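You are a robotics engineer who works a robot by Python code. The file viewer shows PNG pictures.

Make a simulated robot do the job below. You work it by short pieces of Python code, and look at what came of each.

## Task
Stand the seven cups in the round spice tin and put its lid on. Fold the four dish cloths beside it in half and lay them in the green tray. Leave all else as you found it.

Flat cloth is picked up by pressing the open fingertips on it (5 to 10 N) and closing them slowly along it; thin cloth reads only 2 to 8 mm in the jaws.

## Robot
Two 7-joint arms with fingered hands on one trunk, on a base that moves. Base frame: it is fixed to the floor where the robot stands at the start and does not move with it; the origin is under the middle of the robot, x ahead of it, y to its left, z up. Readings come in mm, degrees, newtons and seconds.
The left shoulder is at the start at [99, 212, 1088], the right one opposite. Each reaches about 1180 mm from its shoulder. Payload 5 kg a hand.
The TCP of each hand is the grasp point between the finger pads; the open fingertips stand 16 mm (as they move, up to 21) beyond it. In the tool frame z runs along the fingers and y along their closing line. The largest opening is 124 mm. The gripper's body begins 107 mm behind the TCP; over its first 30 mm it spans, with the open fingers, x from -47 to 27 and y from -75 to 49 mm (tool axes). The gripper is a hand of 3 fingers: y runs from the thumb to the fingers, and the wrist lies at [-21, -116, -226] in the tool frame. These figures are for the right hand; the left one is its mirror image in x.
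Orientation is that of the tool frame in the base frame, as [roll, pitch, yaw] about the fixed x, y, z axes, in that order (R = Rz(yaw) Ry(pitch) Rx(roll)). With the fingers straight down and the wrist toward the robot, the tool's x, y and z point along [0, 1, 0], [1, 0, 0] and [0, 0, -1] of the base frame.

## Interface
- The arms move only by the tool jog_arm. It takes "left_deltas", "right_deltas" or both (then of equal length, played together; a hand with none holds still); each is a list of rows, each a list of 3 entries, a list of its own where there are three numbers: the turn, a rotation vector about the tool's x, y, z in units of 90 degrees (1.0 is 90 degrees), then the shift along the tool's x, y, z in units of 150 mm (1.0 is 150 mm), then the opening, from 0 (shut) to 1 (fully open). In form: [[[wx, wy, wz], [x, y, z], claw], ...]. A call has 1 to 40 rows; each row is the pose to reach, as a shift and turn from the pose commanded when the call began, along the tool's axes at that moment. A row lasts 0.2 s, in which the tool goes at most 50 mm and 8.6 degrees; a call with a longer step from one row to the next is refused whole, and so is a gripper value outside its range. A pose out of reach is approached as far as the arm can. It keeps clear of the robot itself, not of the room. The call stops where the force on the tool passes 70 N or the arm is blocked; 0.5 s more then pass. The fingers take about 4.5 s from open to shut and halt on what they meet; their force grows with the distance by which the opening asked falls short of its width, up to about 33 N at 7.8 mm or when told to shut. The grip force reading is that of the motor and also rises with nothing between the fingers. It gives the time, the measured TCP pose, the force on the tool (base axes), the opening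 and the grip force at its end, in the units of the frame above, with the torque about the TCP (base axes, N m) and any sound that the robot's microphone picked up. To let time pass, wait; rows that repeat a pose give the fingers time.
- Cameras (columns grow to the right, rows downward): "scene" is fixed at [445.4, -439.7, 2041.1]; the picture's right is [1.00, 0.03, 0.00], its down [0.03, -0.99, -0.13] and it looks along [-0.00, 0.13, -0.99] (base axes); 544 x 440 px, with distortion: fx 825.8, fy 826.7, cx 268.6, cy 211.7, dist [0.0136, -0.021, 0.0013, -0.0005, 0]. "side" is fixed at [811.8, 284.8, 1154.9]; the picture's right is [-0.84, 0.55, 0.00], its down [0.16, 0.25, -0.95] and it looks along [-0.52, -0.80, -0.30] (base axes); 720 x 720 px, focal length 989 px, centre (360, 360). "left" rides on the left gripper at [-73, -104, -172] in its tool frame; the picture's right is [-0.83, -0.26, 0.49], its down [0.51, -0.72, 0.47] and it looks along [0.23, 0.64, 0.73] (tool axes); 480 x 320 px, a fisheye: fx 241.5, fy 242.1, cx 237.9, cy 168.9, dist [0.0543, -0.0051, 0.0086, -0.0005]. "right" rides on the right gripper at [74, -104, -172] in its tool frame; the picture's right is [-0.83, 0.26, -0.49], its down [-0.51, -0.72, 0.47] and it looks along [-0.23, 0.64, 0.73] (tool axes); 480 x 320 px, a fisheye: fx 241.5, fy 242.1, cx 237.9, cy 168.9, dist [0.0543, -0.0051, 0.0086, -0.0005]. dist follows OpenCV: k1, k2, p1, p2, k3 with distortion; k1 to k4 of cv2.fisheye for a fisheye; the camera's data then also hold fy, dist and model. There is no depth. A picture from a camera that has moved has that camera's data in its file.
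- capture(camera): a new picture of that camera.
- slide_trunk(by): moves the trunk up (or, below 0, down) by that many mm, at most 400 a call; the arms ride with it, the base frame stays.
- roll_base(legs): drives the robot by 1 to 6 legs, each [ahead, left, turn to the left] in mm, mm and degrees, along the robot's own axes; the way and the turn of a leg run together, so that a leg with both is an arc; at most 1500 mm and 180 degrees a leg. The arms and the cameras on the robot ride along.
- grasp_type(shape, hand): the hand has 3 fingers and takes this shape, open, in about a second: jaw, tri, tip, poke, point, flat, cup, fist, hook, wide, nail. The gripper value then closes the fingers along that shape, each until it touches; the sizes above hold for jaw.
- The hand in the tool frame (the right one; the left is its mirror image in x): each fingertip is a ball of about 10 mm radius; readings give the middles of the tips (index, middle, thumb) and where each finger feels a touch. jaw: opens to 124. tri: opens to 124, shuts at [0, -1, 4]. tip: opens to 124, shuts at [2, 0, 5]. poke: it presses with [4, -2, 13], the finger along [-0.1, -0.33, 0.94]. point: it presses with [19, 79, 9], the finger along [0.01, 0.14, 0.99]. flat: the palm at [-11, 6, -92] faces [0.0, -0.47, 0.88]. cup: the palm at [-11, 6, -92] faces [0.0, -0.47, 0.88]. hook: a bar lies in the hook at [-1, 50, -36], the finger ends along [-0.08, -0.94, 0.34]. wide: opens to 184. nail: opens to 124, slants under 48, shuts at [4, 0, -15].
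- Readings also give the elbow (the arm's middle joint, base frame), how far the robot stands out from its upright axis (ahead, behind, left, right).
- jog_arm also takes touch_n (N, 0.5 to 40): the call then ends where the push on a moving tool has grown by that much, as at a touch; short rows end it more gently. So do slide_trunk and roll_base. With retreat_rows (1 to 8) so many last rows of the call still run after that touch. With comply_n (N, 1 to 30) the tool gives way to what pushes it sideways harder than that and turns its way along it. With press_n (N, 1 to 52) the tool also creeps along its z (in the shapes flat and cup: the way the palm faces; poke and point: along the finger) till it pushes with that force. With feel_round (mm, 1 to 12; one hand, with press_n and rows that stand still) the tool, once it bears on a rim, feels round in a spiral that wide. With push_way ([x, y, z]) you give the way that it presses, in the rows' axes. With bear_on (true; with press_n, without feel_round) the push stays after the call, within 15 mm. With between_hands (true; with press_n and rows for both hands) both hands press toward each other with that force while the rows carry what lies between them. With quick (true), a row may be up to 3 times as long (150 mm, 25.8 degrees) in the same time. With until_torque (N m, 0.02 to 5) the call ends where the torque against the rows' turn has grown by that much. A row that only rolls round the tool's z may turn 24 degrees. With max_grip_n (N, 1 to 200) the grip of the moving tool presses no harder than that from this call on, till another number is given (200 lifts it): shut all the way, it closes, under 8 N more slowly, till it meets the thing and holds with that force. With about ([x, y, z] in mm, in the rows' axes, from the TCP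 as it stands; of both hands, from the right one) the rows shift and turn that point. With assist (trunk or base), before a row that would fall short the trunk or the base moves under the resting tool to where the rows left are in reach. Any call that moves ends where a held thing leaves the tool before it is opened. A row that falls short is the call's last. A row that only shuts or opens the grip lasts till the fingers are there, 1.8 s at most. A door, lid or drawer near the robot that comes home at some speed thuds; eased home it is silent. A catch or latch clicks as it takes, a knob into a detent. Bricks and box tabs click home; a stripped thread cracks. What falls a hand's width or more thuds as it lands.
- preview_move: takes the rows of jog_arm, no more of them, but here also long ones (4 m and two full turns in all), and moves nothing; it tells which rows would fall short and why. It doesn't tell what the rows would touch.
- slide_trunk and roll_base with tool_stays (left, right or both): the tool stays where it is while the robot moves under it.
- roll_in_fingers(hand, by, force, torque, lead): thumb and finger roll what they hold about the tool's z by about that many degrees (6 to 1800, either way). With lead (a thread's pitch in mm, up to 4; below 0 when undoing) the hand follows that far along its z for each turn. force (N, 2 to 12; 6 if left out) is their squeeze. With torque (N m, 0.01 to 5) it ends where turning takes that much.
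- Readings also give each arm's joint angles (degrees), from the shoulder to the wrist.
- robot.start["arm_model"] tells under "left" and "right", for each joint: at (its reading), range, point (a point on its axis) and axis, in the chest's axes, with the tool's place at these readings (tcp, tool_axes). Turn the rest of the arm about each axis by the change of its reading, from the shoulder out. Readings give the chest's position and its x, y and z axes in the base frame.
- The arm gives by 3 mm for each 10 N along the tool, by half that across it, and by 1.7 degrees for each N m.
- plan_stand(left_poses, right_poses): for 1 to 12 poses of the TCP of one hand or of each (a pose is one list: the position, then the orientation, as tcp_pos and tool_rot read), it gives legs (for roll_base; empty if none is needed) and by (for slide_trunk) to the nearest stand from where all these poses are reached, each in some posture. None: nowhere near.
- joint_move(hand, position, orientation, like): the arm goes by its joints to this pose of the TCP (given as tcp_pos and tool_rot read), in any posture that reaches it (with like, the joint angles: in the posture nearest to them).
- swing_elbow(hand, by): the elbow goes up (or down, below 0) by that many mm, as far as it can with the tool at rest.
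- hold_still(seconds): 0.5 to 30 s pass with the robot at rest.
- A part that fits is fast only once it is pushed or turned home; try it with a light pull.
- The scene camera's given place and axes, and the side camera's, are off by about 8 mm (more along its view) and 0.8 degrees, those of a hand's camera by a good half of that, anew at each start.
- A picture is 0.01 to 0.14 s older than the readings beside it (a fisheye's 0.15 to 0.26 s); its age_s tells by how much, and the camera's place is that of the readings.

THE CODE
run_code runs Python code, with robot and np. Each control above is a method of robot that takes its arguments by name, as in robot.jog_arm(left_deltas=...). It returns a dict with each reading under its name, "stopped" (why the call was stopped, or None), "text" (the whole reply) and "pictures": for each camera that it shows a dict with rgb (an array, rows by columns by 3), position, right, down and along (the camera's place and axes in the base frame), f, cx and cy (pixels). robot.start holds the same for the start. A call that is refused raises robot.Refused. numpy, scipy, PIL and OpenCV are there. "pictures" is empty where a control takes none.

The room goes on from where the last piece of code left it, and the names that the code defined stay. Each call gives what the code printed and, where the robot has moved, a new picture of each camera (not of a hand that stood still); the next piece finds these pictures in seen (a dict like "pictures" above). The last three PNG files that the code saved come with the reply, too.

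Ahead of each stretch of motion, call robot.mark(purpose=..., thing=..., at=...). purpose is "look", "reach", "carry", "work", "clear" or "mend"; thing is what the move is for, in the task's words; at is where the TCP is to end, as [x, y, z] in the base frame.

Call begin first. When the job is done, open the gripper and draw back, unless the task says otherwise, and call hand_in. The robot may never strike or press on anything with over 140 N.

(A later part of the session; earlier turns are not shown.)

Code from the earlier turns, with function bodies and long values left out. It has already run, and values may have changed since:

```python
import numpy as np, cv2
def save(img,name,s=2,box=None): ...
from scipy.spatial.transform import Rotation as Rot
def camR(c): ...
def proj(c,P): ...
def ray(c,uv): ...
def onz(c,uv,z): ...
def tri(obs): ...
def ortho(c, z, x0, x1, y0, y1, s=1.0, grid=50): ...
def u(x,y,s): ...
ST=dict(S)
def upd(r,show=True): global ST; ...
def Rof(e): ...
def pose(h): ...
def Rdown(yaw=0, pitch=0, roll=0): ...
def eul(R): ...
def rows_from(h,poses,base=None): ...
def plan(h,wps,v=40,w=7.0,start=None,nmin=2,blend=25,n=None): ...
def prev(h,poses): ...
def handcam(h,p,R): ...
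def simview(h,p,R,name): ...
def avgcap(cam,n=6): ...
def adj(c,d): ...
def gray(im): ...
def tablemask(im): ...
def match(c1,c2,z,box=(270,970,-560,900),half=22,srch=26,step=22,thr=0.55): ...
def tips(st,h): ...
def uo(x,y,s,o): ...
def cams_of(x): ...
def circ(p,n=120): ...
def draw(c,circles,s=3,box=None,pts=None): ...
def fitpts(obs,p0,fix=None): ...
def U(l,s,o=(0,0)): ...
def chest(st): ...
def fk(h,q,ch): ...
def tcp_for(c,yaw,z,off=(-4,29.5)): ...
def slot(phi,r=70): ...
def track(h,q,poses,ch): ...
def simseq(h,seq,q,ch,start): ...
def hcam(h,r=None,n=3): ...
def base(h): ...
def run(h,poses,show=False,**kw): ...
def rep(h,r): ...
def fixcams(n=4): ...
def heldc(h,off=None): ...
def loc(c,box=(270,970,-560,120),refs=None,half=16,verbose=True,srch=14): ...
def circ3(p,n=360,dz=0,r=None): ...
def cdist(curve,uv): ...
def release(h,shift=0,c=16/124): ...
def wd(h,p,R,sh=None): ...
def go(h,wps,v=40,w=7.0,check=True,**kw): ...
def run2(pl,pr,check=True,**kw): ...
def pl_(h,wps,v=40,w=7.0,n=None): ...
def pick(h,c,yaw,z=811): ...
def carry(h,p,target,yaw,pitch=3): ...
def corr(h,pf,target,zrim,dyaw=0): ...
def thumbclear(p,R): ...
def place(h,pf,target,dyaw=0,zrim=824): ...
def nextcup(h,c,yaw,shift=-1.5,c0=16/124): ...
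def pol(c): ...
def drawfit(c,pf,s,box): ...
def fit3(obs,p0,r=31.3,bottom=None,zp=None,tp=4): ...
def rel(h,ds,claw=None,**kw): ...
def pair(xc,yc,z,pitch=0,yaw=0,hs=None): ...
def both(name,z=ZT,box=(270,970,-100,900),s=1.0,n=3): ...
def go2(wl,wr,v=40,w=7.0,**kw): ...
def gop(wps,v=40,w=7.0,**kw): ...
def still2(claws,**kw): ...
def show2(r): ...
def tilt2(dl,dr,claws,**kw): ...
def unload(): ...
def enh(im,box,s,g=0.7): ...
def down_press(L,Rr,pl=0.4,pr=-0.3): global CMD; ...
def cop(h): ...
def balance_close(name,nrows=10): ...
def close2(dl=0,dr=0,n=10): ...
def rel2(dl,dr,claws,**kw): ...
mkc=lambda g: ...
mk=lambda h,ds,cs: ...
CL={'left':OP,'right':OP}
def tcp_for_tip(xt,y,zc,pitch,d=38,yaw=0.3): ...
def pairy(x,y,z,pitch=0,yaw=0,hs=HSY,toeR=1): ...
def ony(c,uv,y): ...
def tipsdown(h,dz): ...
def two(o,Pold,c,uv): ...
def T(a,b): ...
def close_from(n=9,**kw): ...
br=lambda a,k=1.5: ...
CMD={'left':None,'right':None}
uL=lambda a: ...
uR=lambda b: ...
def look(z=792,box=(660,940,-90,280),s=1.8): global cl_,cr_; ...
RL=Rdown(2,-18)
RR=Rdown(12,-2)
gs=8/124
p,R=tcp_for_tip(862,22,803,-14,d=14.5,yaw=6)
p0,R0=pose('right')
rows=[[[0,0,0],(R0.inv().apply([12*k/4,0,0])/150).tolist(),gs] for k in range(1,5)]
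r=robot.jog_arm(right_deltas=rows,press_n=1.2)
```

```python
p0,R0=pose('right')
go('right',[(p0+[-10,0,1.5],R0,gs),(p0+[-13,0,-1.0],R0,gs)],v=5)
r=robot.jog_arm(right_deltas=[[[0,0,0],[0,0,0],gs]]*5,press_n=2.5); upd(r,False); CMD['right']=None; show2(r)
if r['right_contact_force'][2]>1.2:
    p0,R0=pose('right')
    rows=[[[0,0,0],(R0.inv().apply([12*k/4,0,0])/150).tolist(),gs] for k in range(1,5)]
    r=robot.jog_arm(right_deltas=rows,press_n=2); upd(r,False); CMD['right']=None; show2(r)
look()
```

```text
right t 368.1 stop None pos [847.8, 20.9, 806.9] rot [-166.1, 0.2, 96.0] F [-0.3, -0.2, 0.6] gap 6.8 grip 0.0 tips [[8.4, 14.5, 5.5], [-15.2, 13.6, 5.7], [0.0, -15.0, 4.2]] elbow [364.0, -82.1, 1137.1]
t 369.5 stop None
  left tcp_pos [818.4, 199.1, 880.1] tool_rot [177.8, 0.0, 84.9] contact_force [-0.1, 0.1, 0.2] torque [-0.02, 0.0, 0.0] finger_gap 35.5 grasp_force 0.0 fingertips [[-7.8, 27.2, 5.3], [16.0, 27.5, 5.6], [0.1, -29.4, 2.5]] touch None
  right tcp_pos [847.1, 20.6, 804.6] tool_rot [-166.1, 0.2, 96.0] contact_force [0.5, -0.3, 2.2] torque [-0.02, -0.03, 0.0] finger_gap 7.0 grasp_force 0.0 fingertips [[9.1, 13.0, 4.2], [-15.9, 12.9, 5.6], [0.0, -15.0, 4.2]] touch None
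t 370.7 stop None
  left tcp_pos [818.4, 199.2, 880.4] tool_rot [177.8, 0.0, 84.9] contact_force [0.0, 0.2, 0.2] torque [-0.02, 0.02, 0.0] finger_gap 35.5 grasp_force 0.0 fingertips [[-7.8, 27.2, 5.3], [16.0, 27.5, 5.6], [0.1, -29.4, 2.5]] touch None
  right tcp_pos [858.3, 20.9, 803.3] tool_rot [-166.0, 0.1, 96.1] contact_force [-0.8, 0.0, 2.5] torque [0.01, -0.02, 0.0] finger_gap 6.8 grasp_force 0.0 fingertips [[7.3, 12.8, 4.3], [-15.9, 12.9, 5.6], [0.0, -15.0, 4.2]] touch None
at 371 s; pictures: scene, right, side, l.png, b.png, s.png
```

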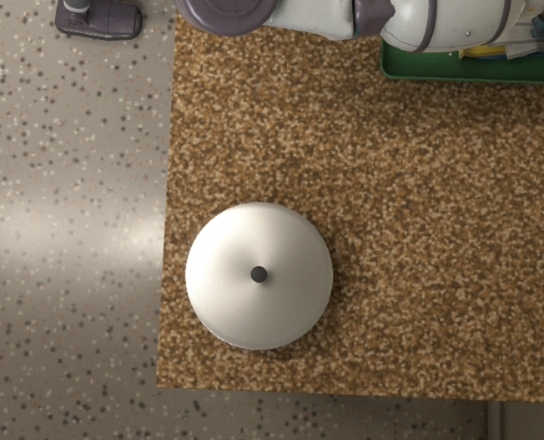

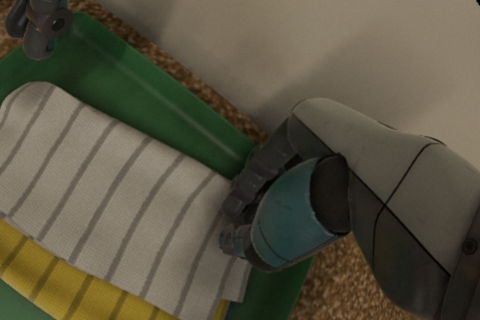

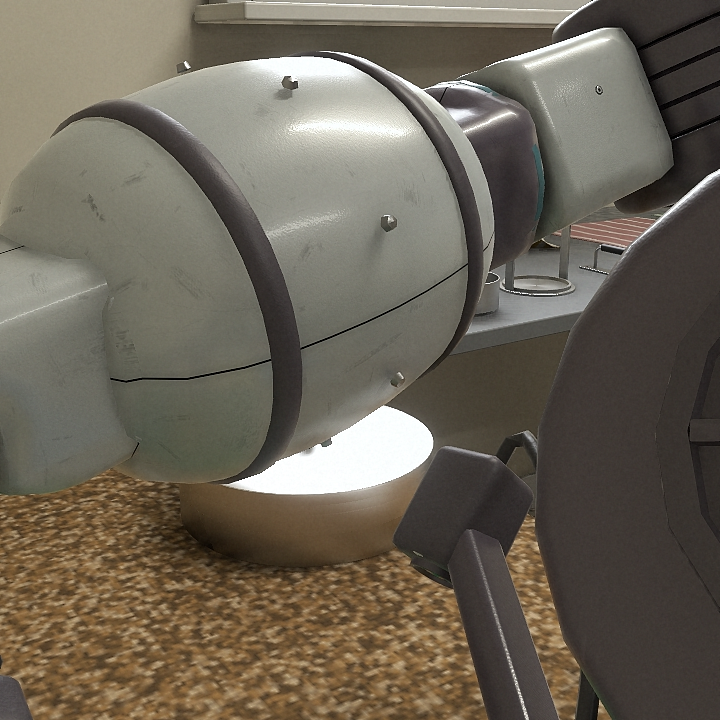

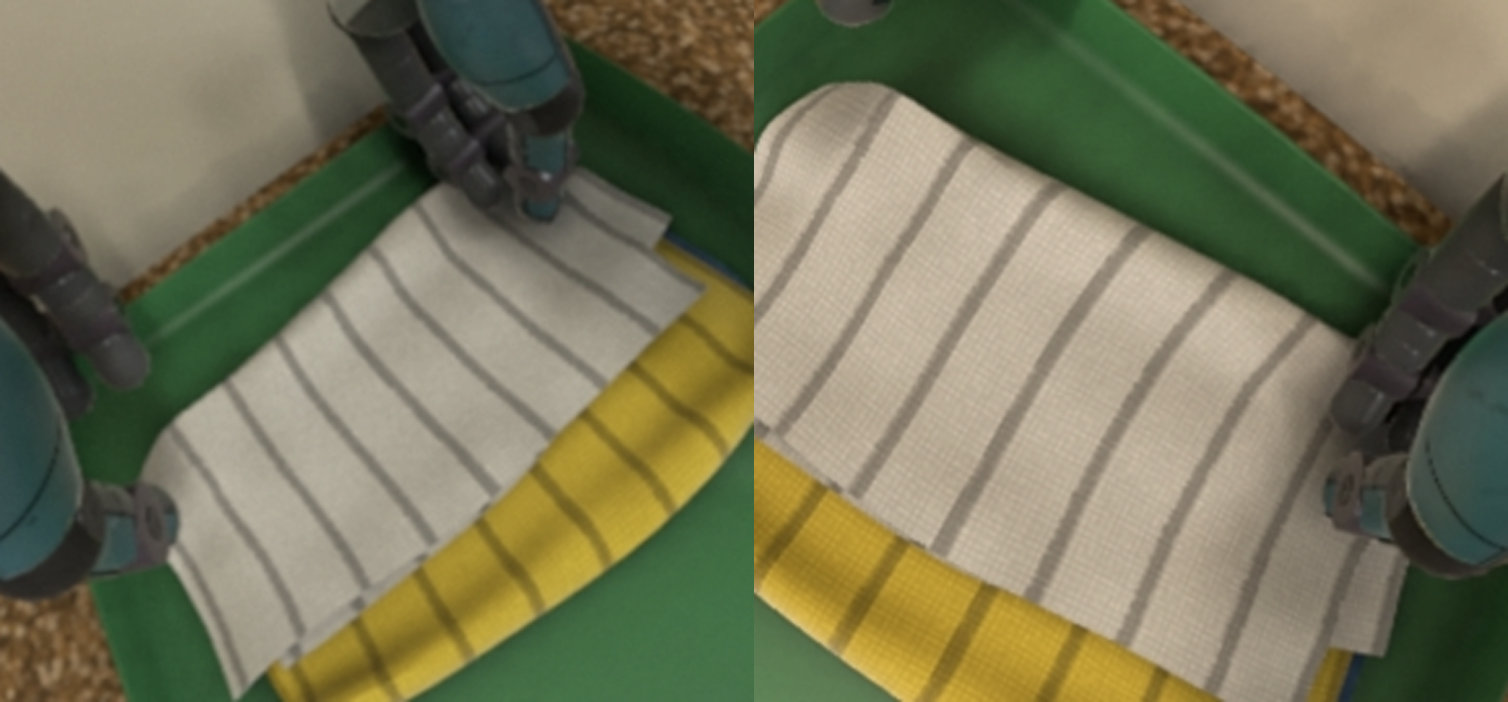

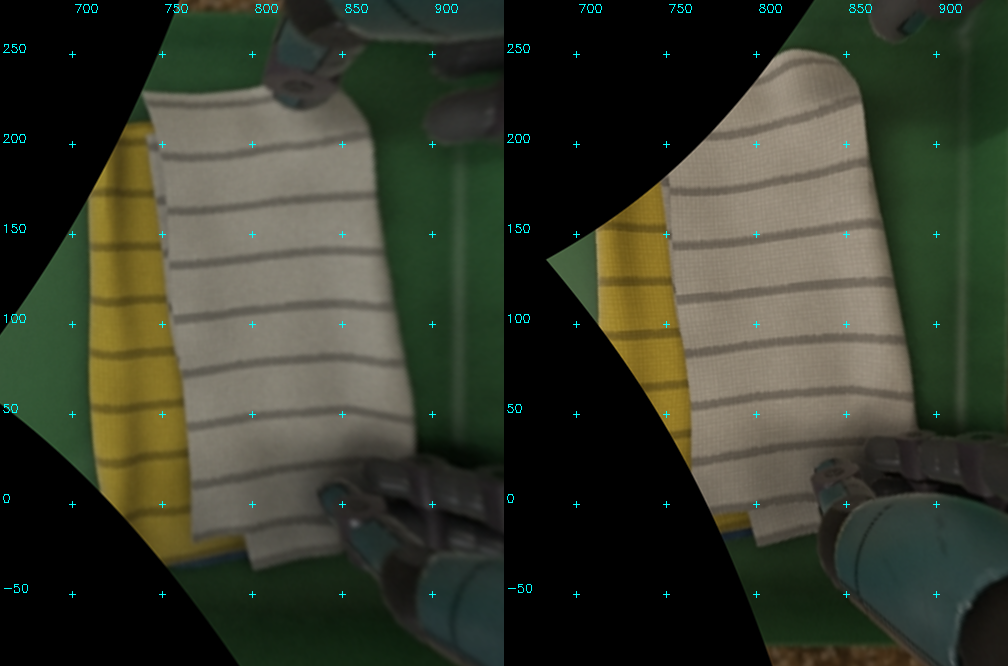

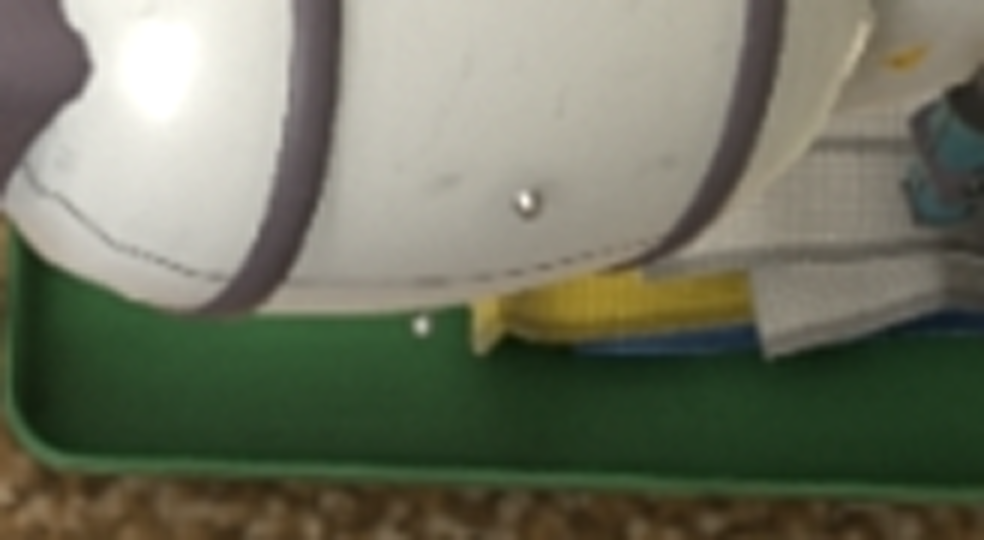

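```python
robot.mark(purpose='mend',thing='white dish cloth',at=[756,15,805])
gq=14/124
def pose_from_thumb(th,gap,pitch,yaw):
    R=Rdown(yaw,pitch); return np.array(th,float)-R.apply([0,-(gap/2+10),3.7]),R
p0,R0=pose('right'); CMD['right']=(p0+[0,0,-0.8],R0)
p,R=pose_from_thumb([739,14,803],14,10,3); print(p,p+R.apply([9,17,5]),p+R.apply([-16,17,5]))
go('right',[(p0+[-2,0,14],R0,gs,6),(p+[25,0,26],Rdown(4,3),gq,16),(p+[0,0,14],R,gq,10),(p+[0,0,2],R,gq,5)],v=12,w=5)
look()
```

```text
[755.1  14.8 809.6] [772.2  24.8 807.6] [773.5  -0.2 807.6]
right t 373.9 stop None pos [755.3, 14.3, 812.4] rot [170.2, -0.1, 92.9] F [-0.1, 0.3, -0.3] gap 11.5 grip 0.2 tips [[9.0, 17.5, 5.4], [-16.2, 16.3, 5.6], [-0.2, -18.2, 3.3]] elbow [215.0, -199.1, 1117.0]
at 374 s; pictures: scene, right, side, l.png, b.png, s.png
```

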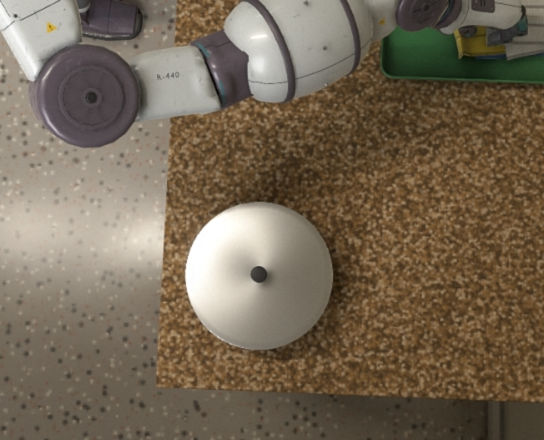

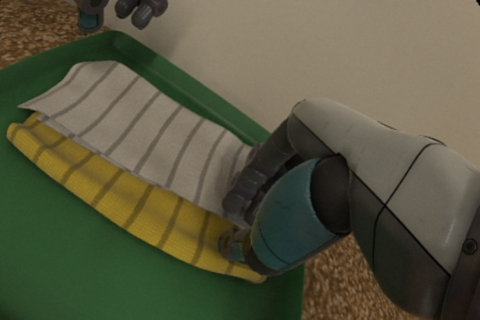

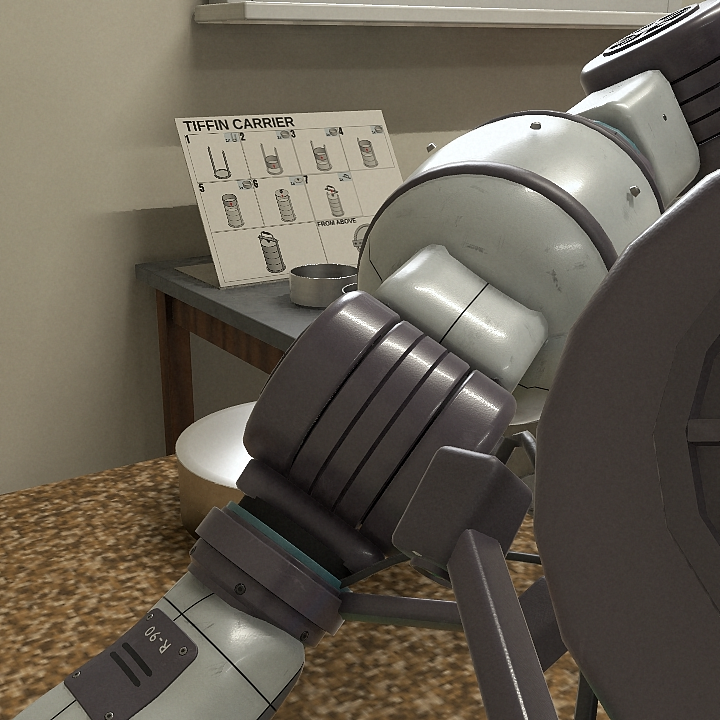

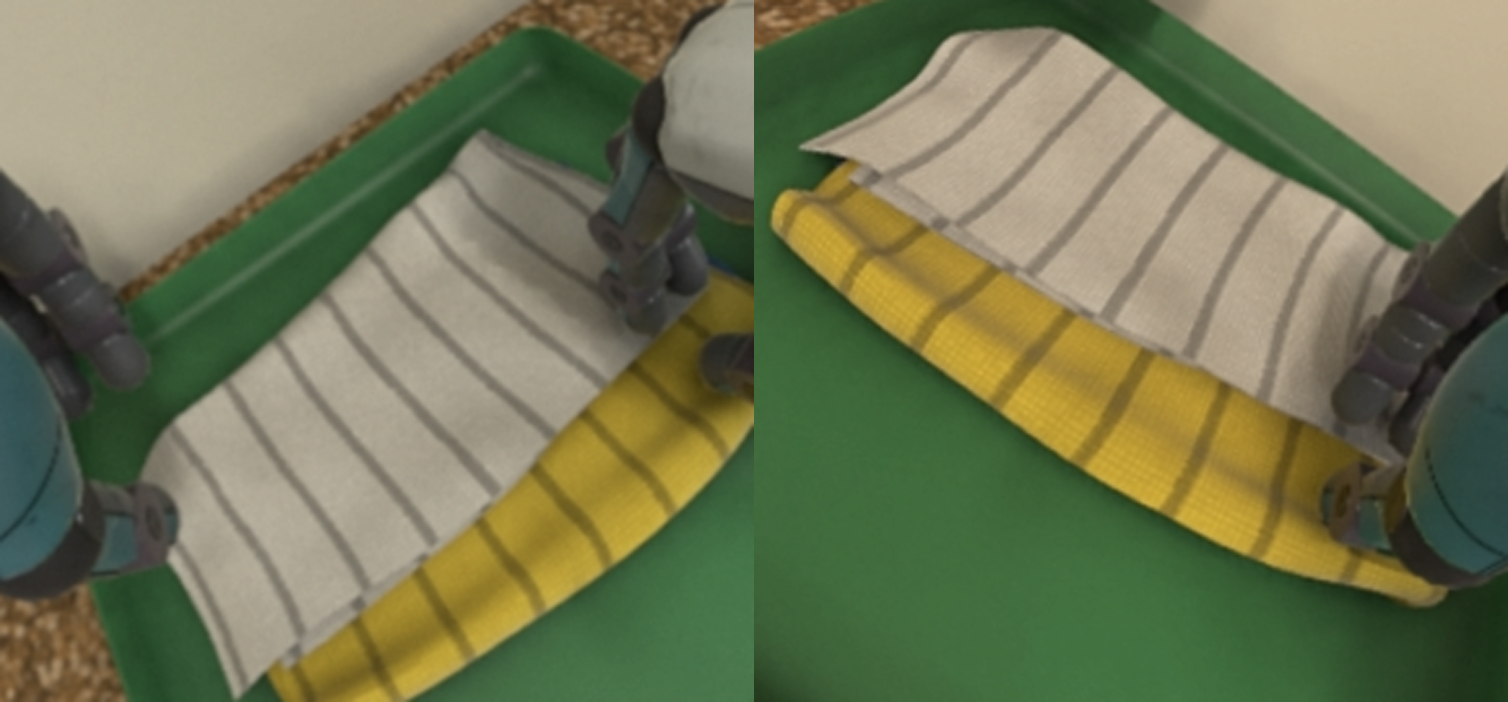

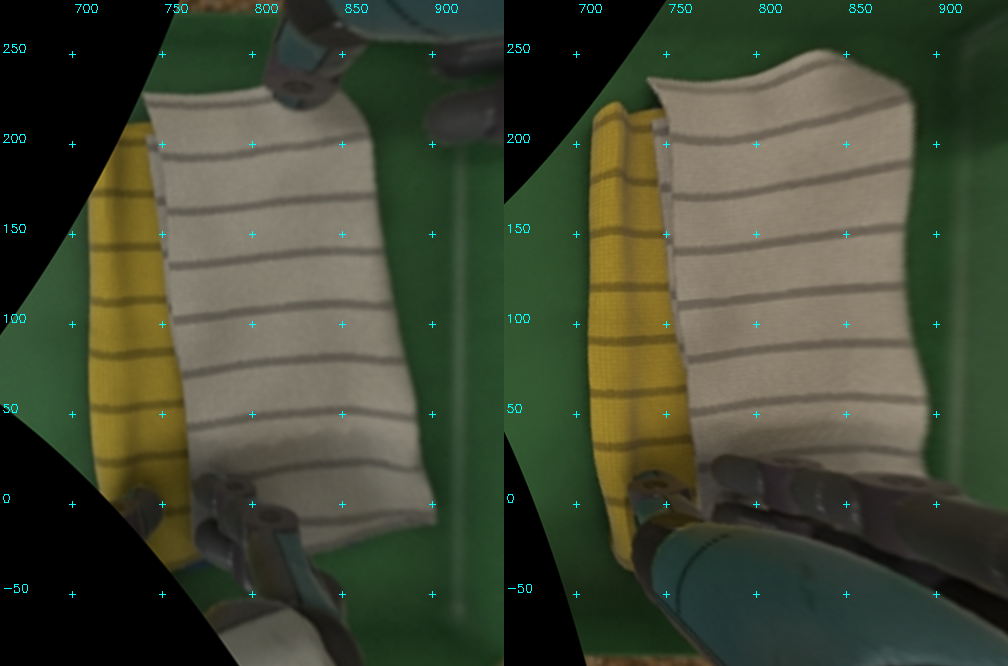

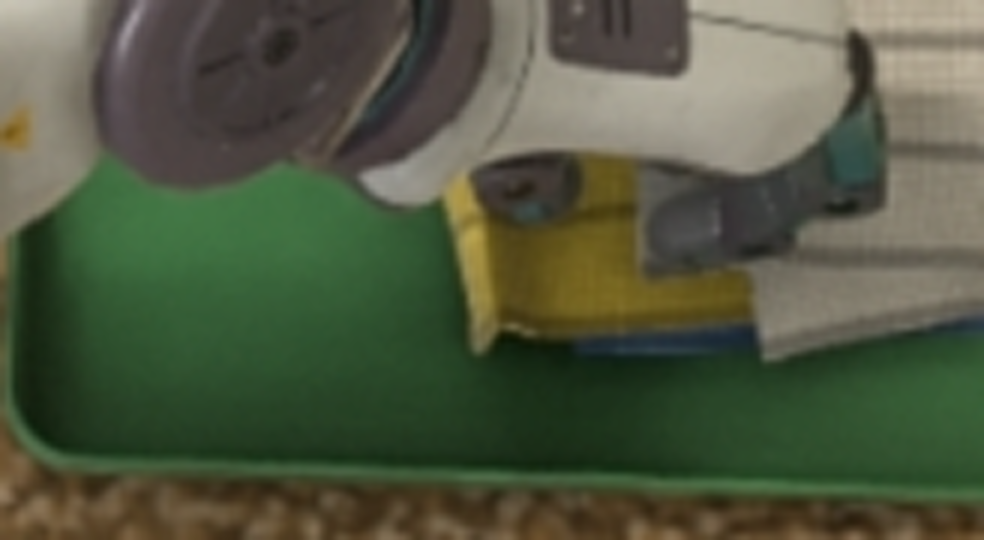

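```python
p0,R0=pose('right')
go('right',[(np.array([755.8,16,807.]),Rdown(3,10),gq)],v=4)
r=robot.jog_arm(right_deltas=[[[0,0,0],[0,0,0],gq]]*5,press_n=4); upd(r,False); CMD['right']=None; show2(r); print(cop('right'), r.get('right_mean force'))
look()
```

```text
right t 375.1 stop None pos [755.5, 15.8, 807.0] rot [170.3, -0.1, 92.9] F [-0.2, 0.1, 0.7] gap 11.5 grip 0.0 tips [[9.0, 17.5, 5.4], [-16.2, 16.3, 5.6], [-0.2, -18.2, 3.3]] elbow [215.0, -196.9, 1114.1]
t 376.5 stop None
  left tcp_pos [818.1, 199.1, 880.5] tool_rot [177.8, 0.0, 84.8] contact_force [-0.1, 0.0, 0.0] torque [0.01, -0.01, 0.02] finger_gap 35.5 grasp_force 0.0 fingertips [[-7.8, 27.2, 5.3], [16.0, 27.5, 5.6], [0.1, -29.4, 2.5]] touch None
  right tcp_pos [756.1, 16.0, 805.1] tool_rot [170.3, -0.1, 92.9] contact_force [-0.4, -0.3, 3.3] torque [-0.07, 0.04, -0.03] finger_gap 16.9 grasp_force 0.3 fingertips [[9.6, 17.9, 5.2], [-15.8, 17.1, 5.0], [0.4, -16.6, 2.5]] touch None
(np.float64(-13.78072171009334), np.float64(3.3231638838846185)) [-0.38, -0.07, 2.08]
at 377 s; pictures: scene, right, side, l.png, b.png, s.png
```

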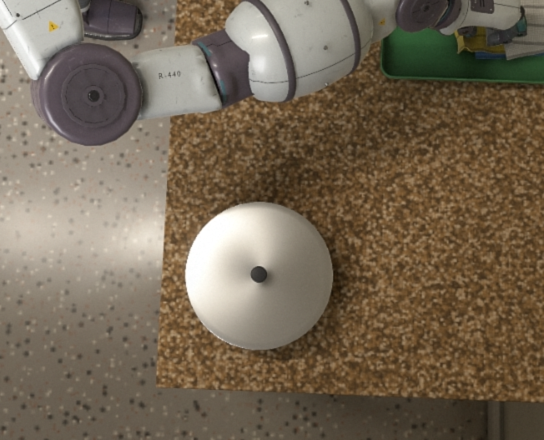

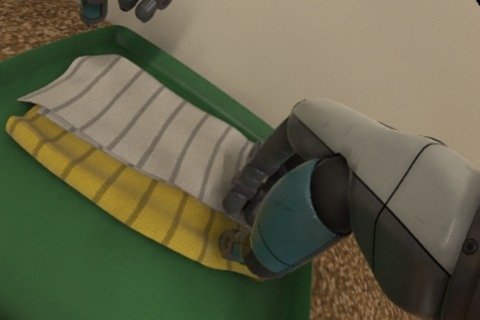

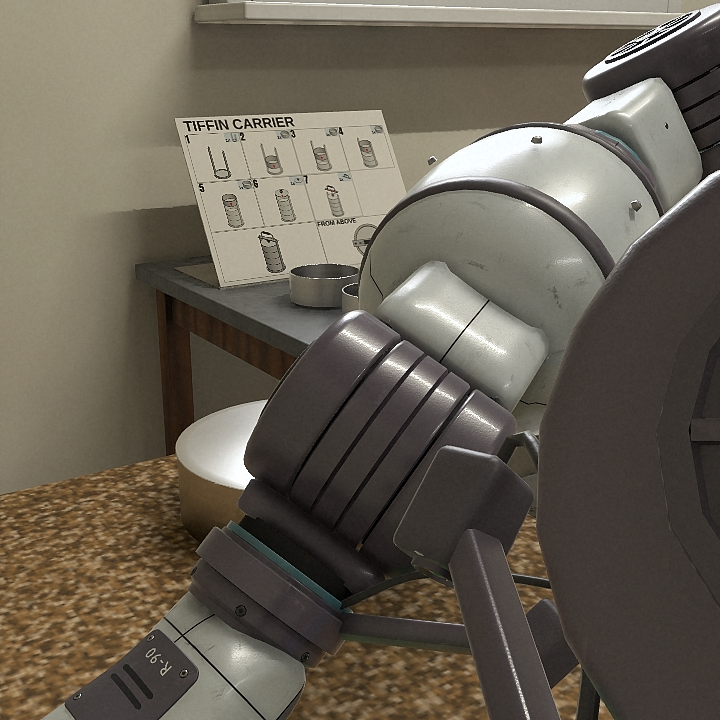

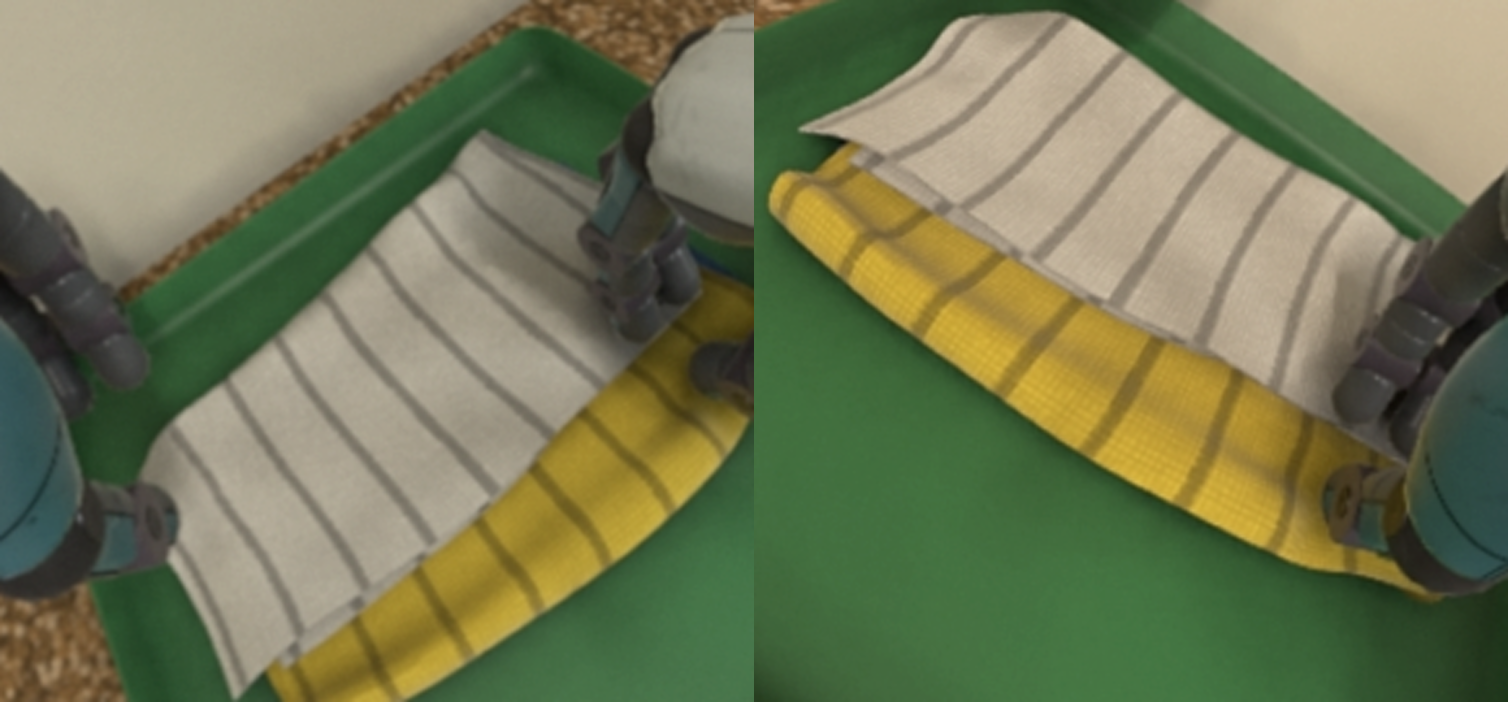

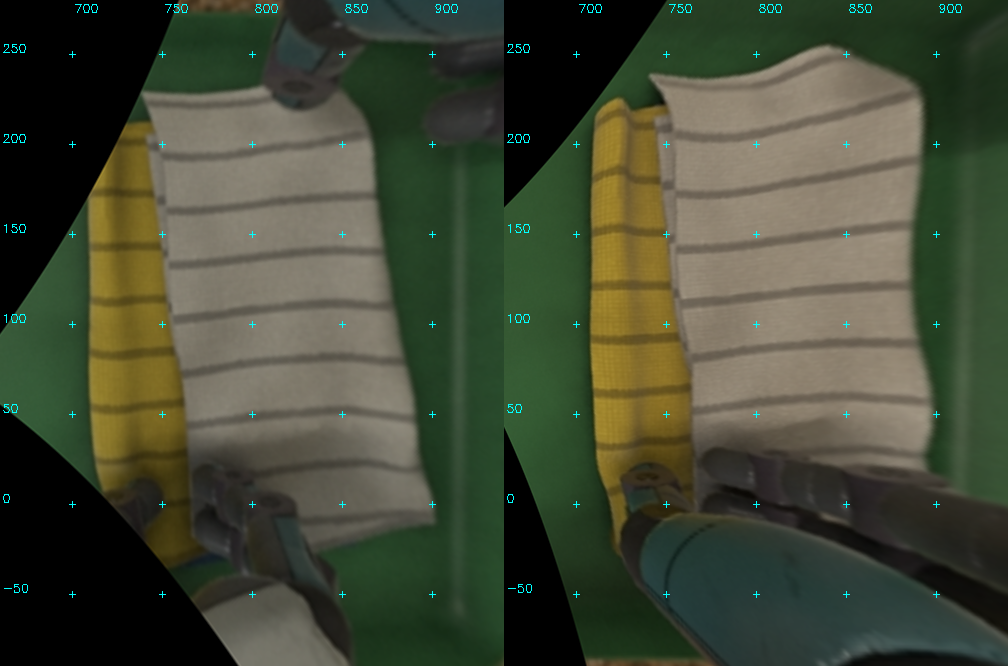

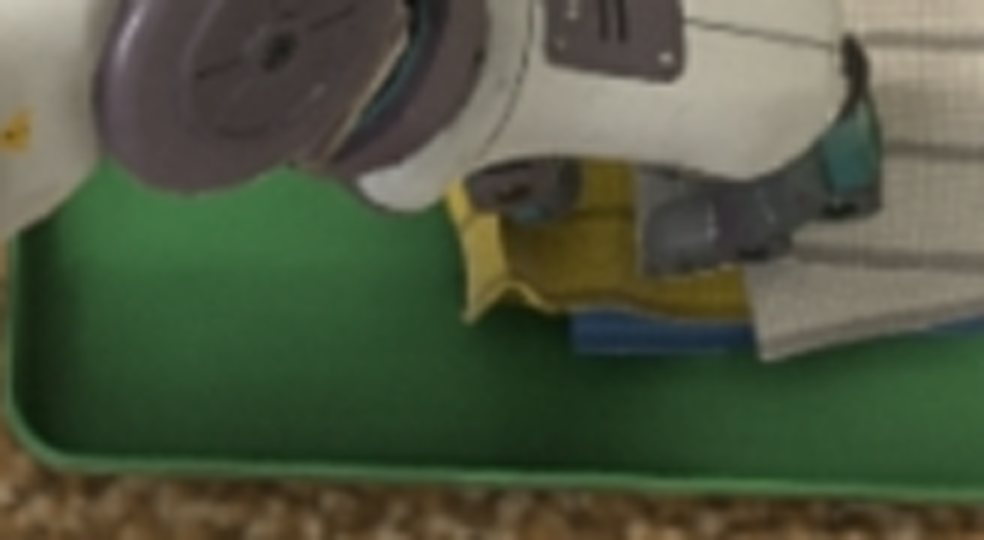

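```python
def about_thumb(gaps,dzs,press):
    p0,R0=pose('right'); tips=np.array(ST['right_fingertips']); s0=(tips[0][1]+tips[1][1])/2-tips[2][1]
    pit0=180-ST['right_tool_rot'][0] if ST['right_tool_rot'][0]>0 else -180-ST['right_tool_rot'][0]
    th=p0+R0.apply([0,-s0/2,3]); h0=s0*np.sin(np.radians(pit0)); ps=[]
    for g_,dz in zip(gaps,dzs):
        s=s0+g_-gaps[0]; pit=np.degrees(np.arcsin((h0+dz)/s)); R=R0*Rot.from_euler('x',pit0-pit,degrees=True)
        ps.append((th-R.apply([0,-s/2,3]),R,g_/124))
    CMD['right']=None; r=run('right',ps,press_n=press); print(cop('right')); return r
r=about_thumb([14,14,14,14],[-0.8,-1.5,-1.5,-1.5],4.5)
```

```text
right t 377.7 stop None pos [757.1, 16.0, 804.7] rot [172.4, -0.1, 93.0] F [-0.5, 0.1, 5.0] gap 14.2 grip 0.1 tips [[9.6, 17.9, 5.2], [-15.8, 17.1, 5.0], [-0.5, -17.8, 4.3]] elbow [223.0, -194.0, 1116.1]
    left_mean force : [-0.09, -0.02, -0.05]
    right_mean force : [-0.31, -0.1, 4.62]
(np.float64(-3.5602614708701563), np.float64(5.02119751190863))
at 378 s; pictures: scene, side
```

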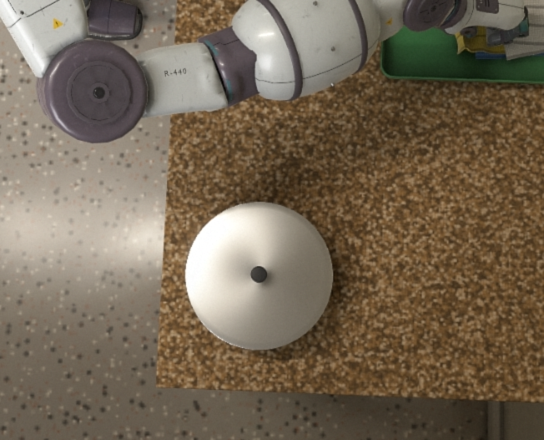

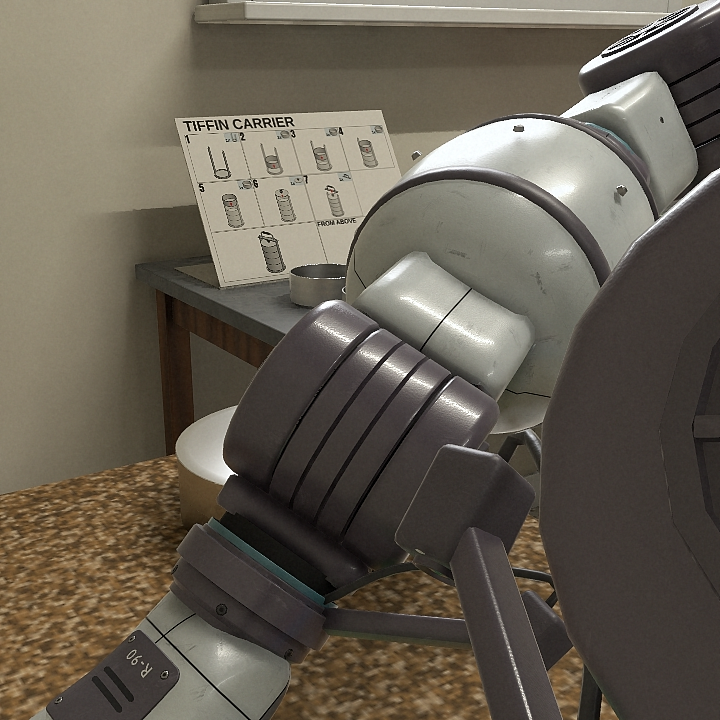

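```python
r=about_thumb([14,17.3,20.6,24,27.3,27.3],[0,0,0,0,0,0],4.5); look()
```

```text
right t 379.4 stop None pos [763.3, 16.0, 804.1] rot [174.6, -0.1, 93.0] F [0.8, 0.4, 4.1] gap 30.6 grip 0.0 tips [[8.4, 23.7, 5.1], [-16.3, 24.2, 4.2], [0.0, -26.1, 2.7]] elbow [234.1, -188.2, 1118.0]
    right_touch : [None, None, [5.0, -30.3, 15.8]]
(np.float64(-20.529931318763676), np.float64(4.004022935526042))
at 379 s; pictures: scene, right, side, l.png, b.png, s.png
```

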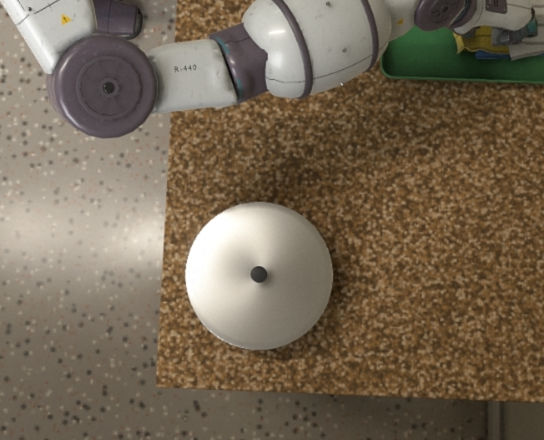

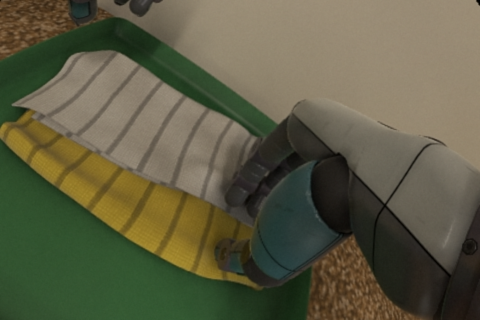

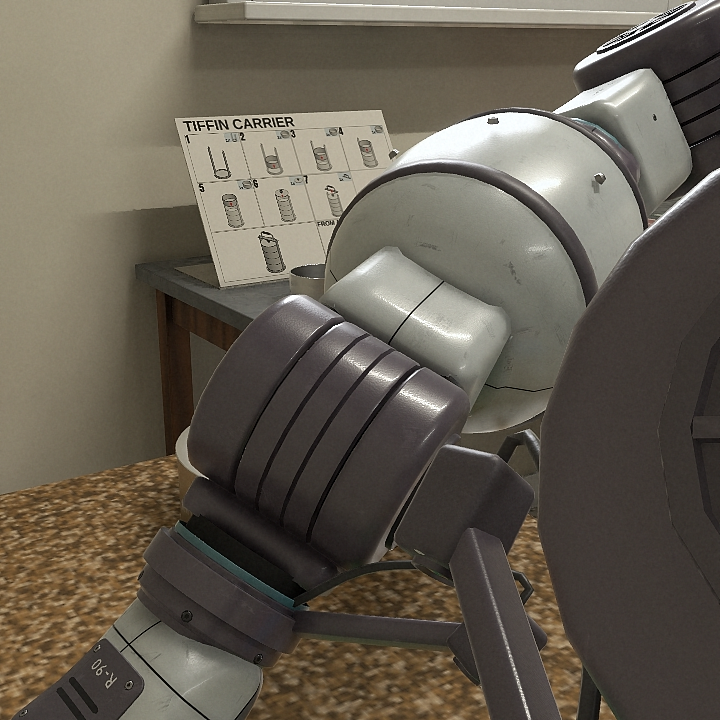

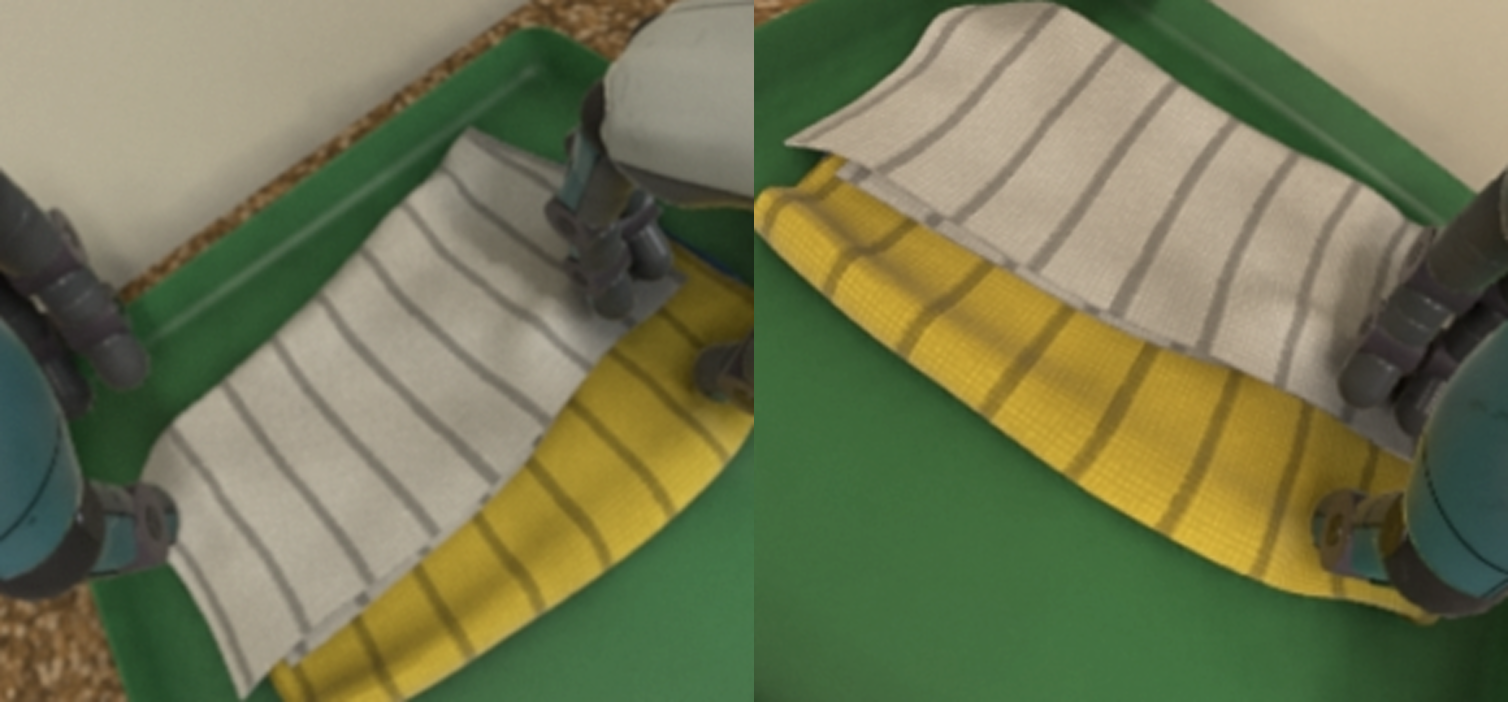

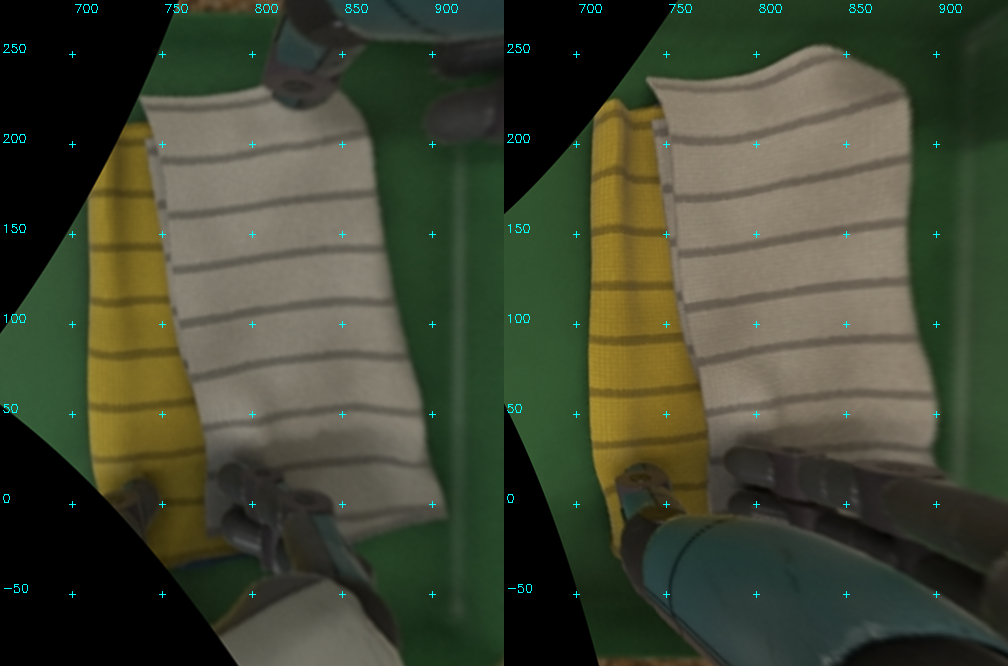

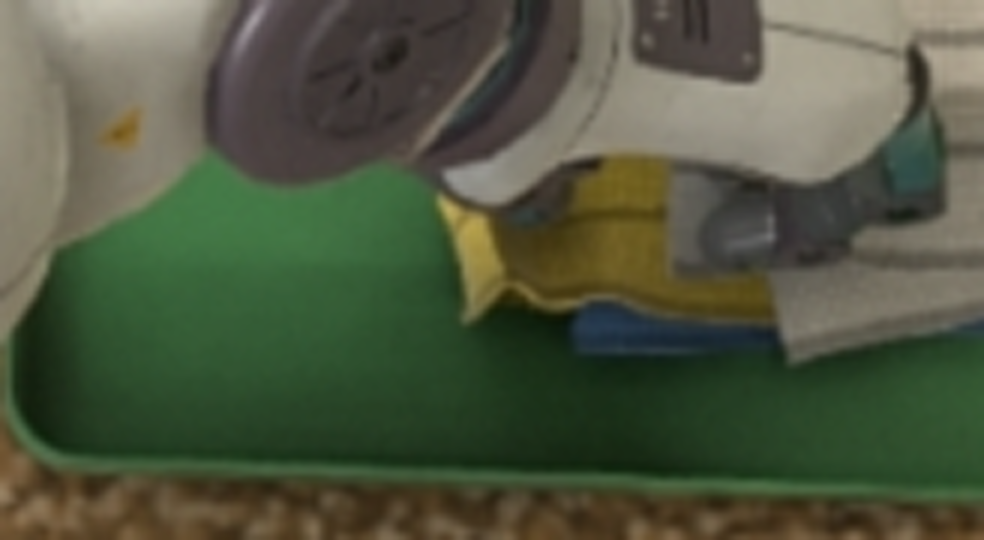

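```python
robot.mark(purpose='mend',thing='white dish cloth',at=[837,11,803])
gw=96/124
p0,R0=pose('right'); CMD['right']=(p0+[0,0,-1.2],R0); CL['right']=30/124
p,R=pose_from_thumb([780.5,1,806],96,-2.7,10); print(p,p+R.apply([9,58,5]),p+R.apply([-16,58,5]))
go('right',[(p0+[2,0,14],R0,32/124,6),(p+[-8,0,24],Rdown(9,-1),gw*0.9,6),(p+[0,0,13],R,gw,5),(p+[0,0,2],R,gw,4)],v=7,w=5)
look()
```

```text
[837.7  11.1 807. ] [893.   30.  799.2] [897.3   5.4 799.2]
right t 384.1 stop None pos [838.1, 11.6, 807.7] rot [-177.3, -0.1, 99.9] F [-0.5, 0.3, 0.2] gap 96.0 grip 0.0 tips [[9.0, 56.7, 4.9], [-16.1, 57.8, 4.5], [-0.8, -58.8, 3.8]] elbow [317.2, -130.0, 1129.0]
at 384 s; pictures: scene, right, side, l.png, b.png, s.png
```

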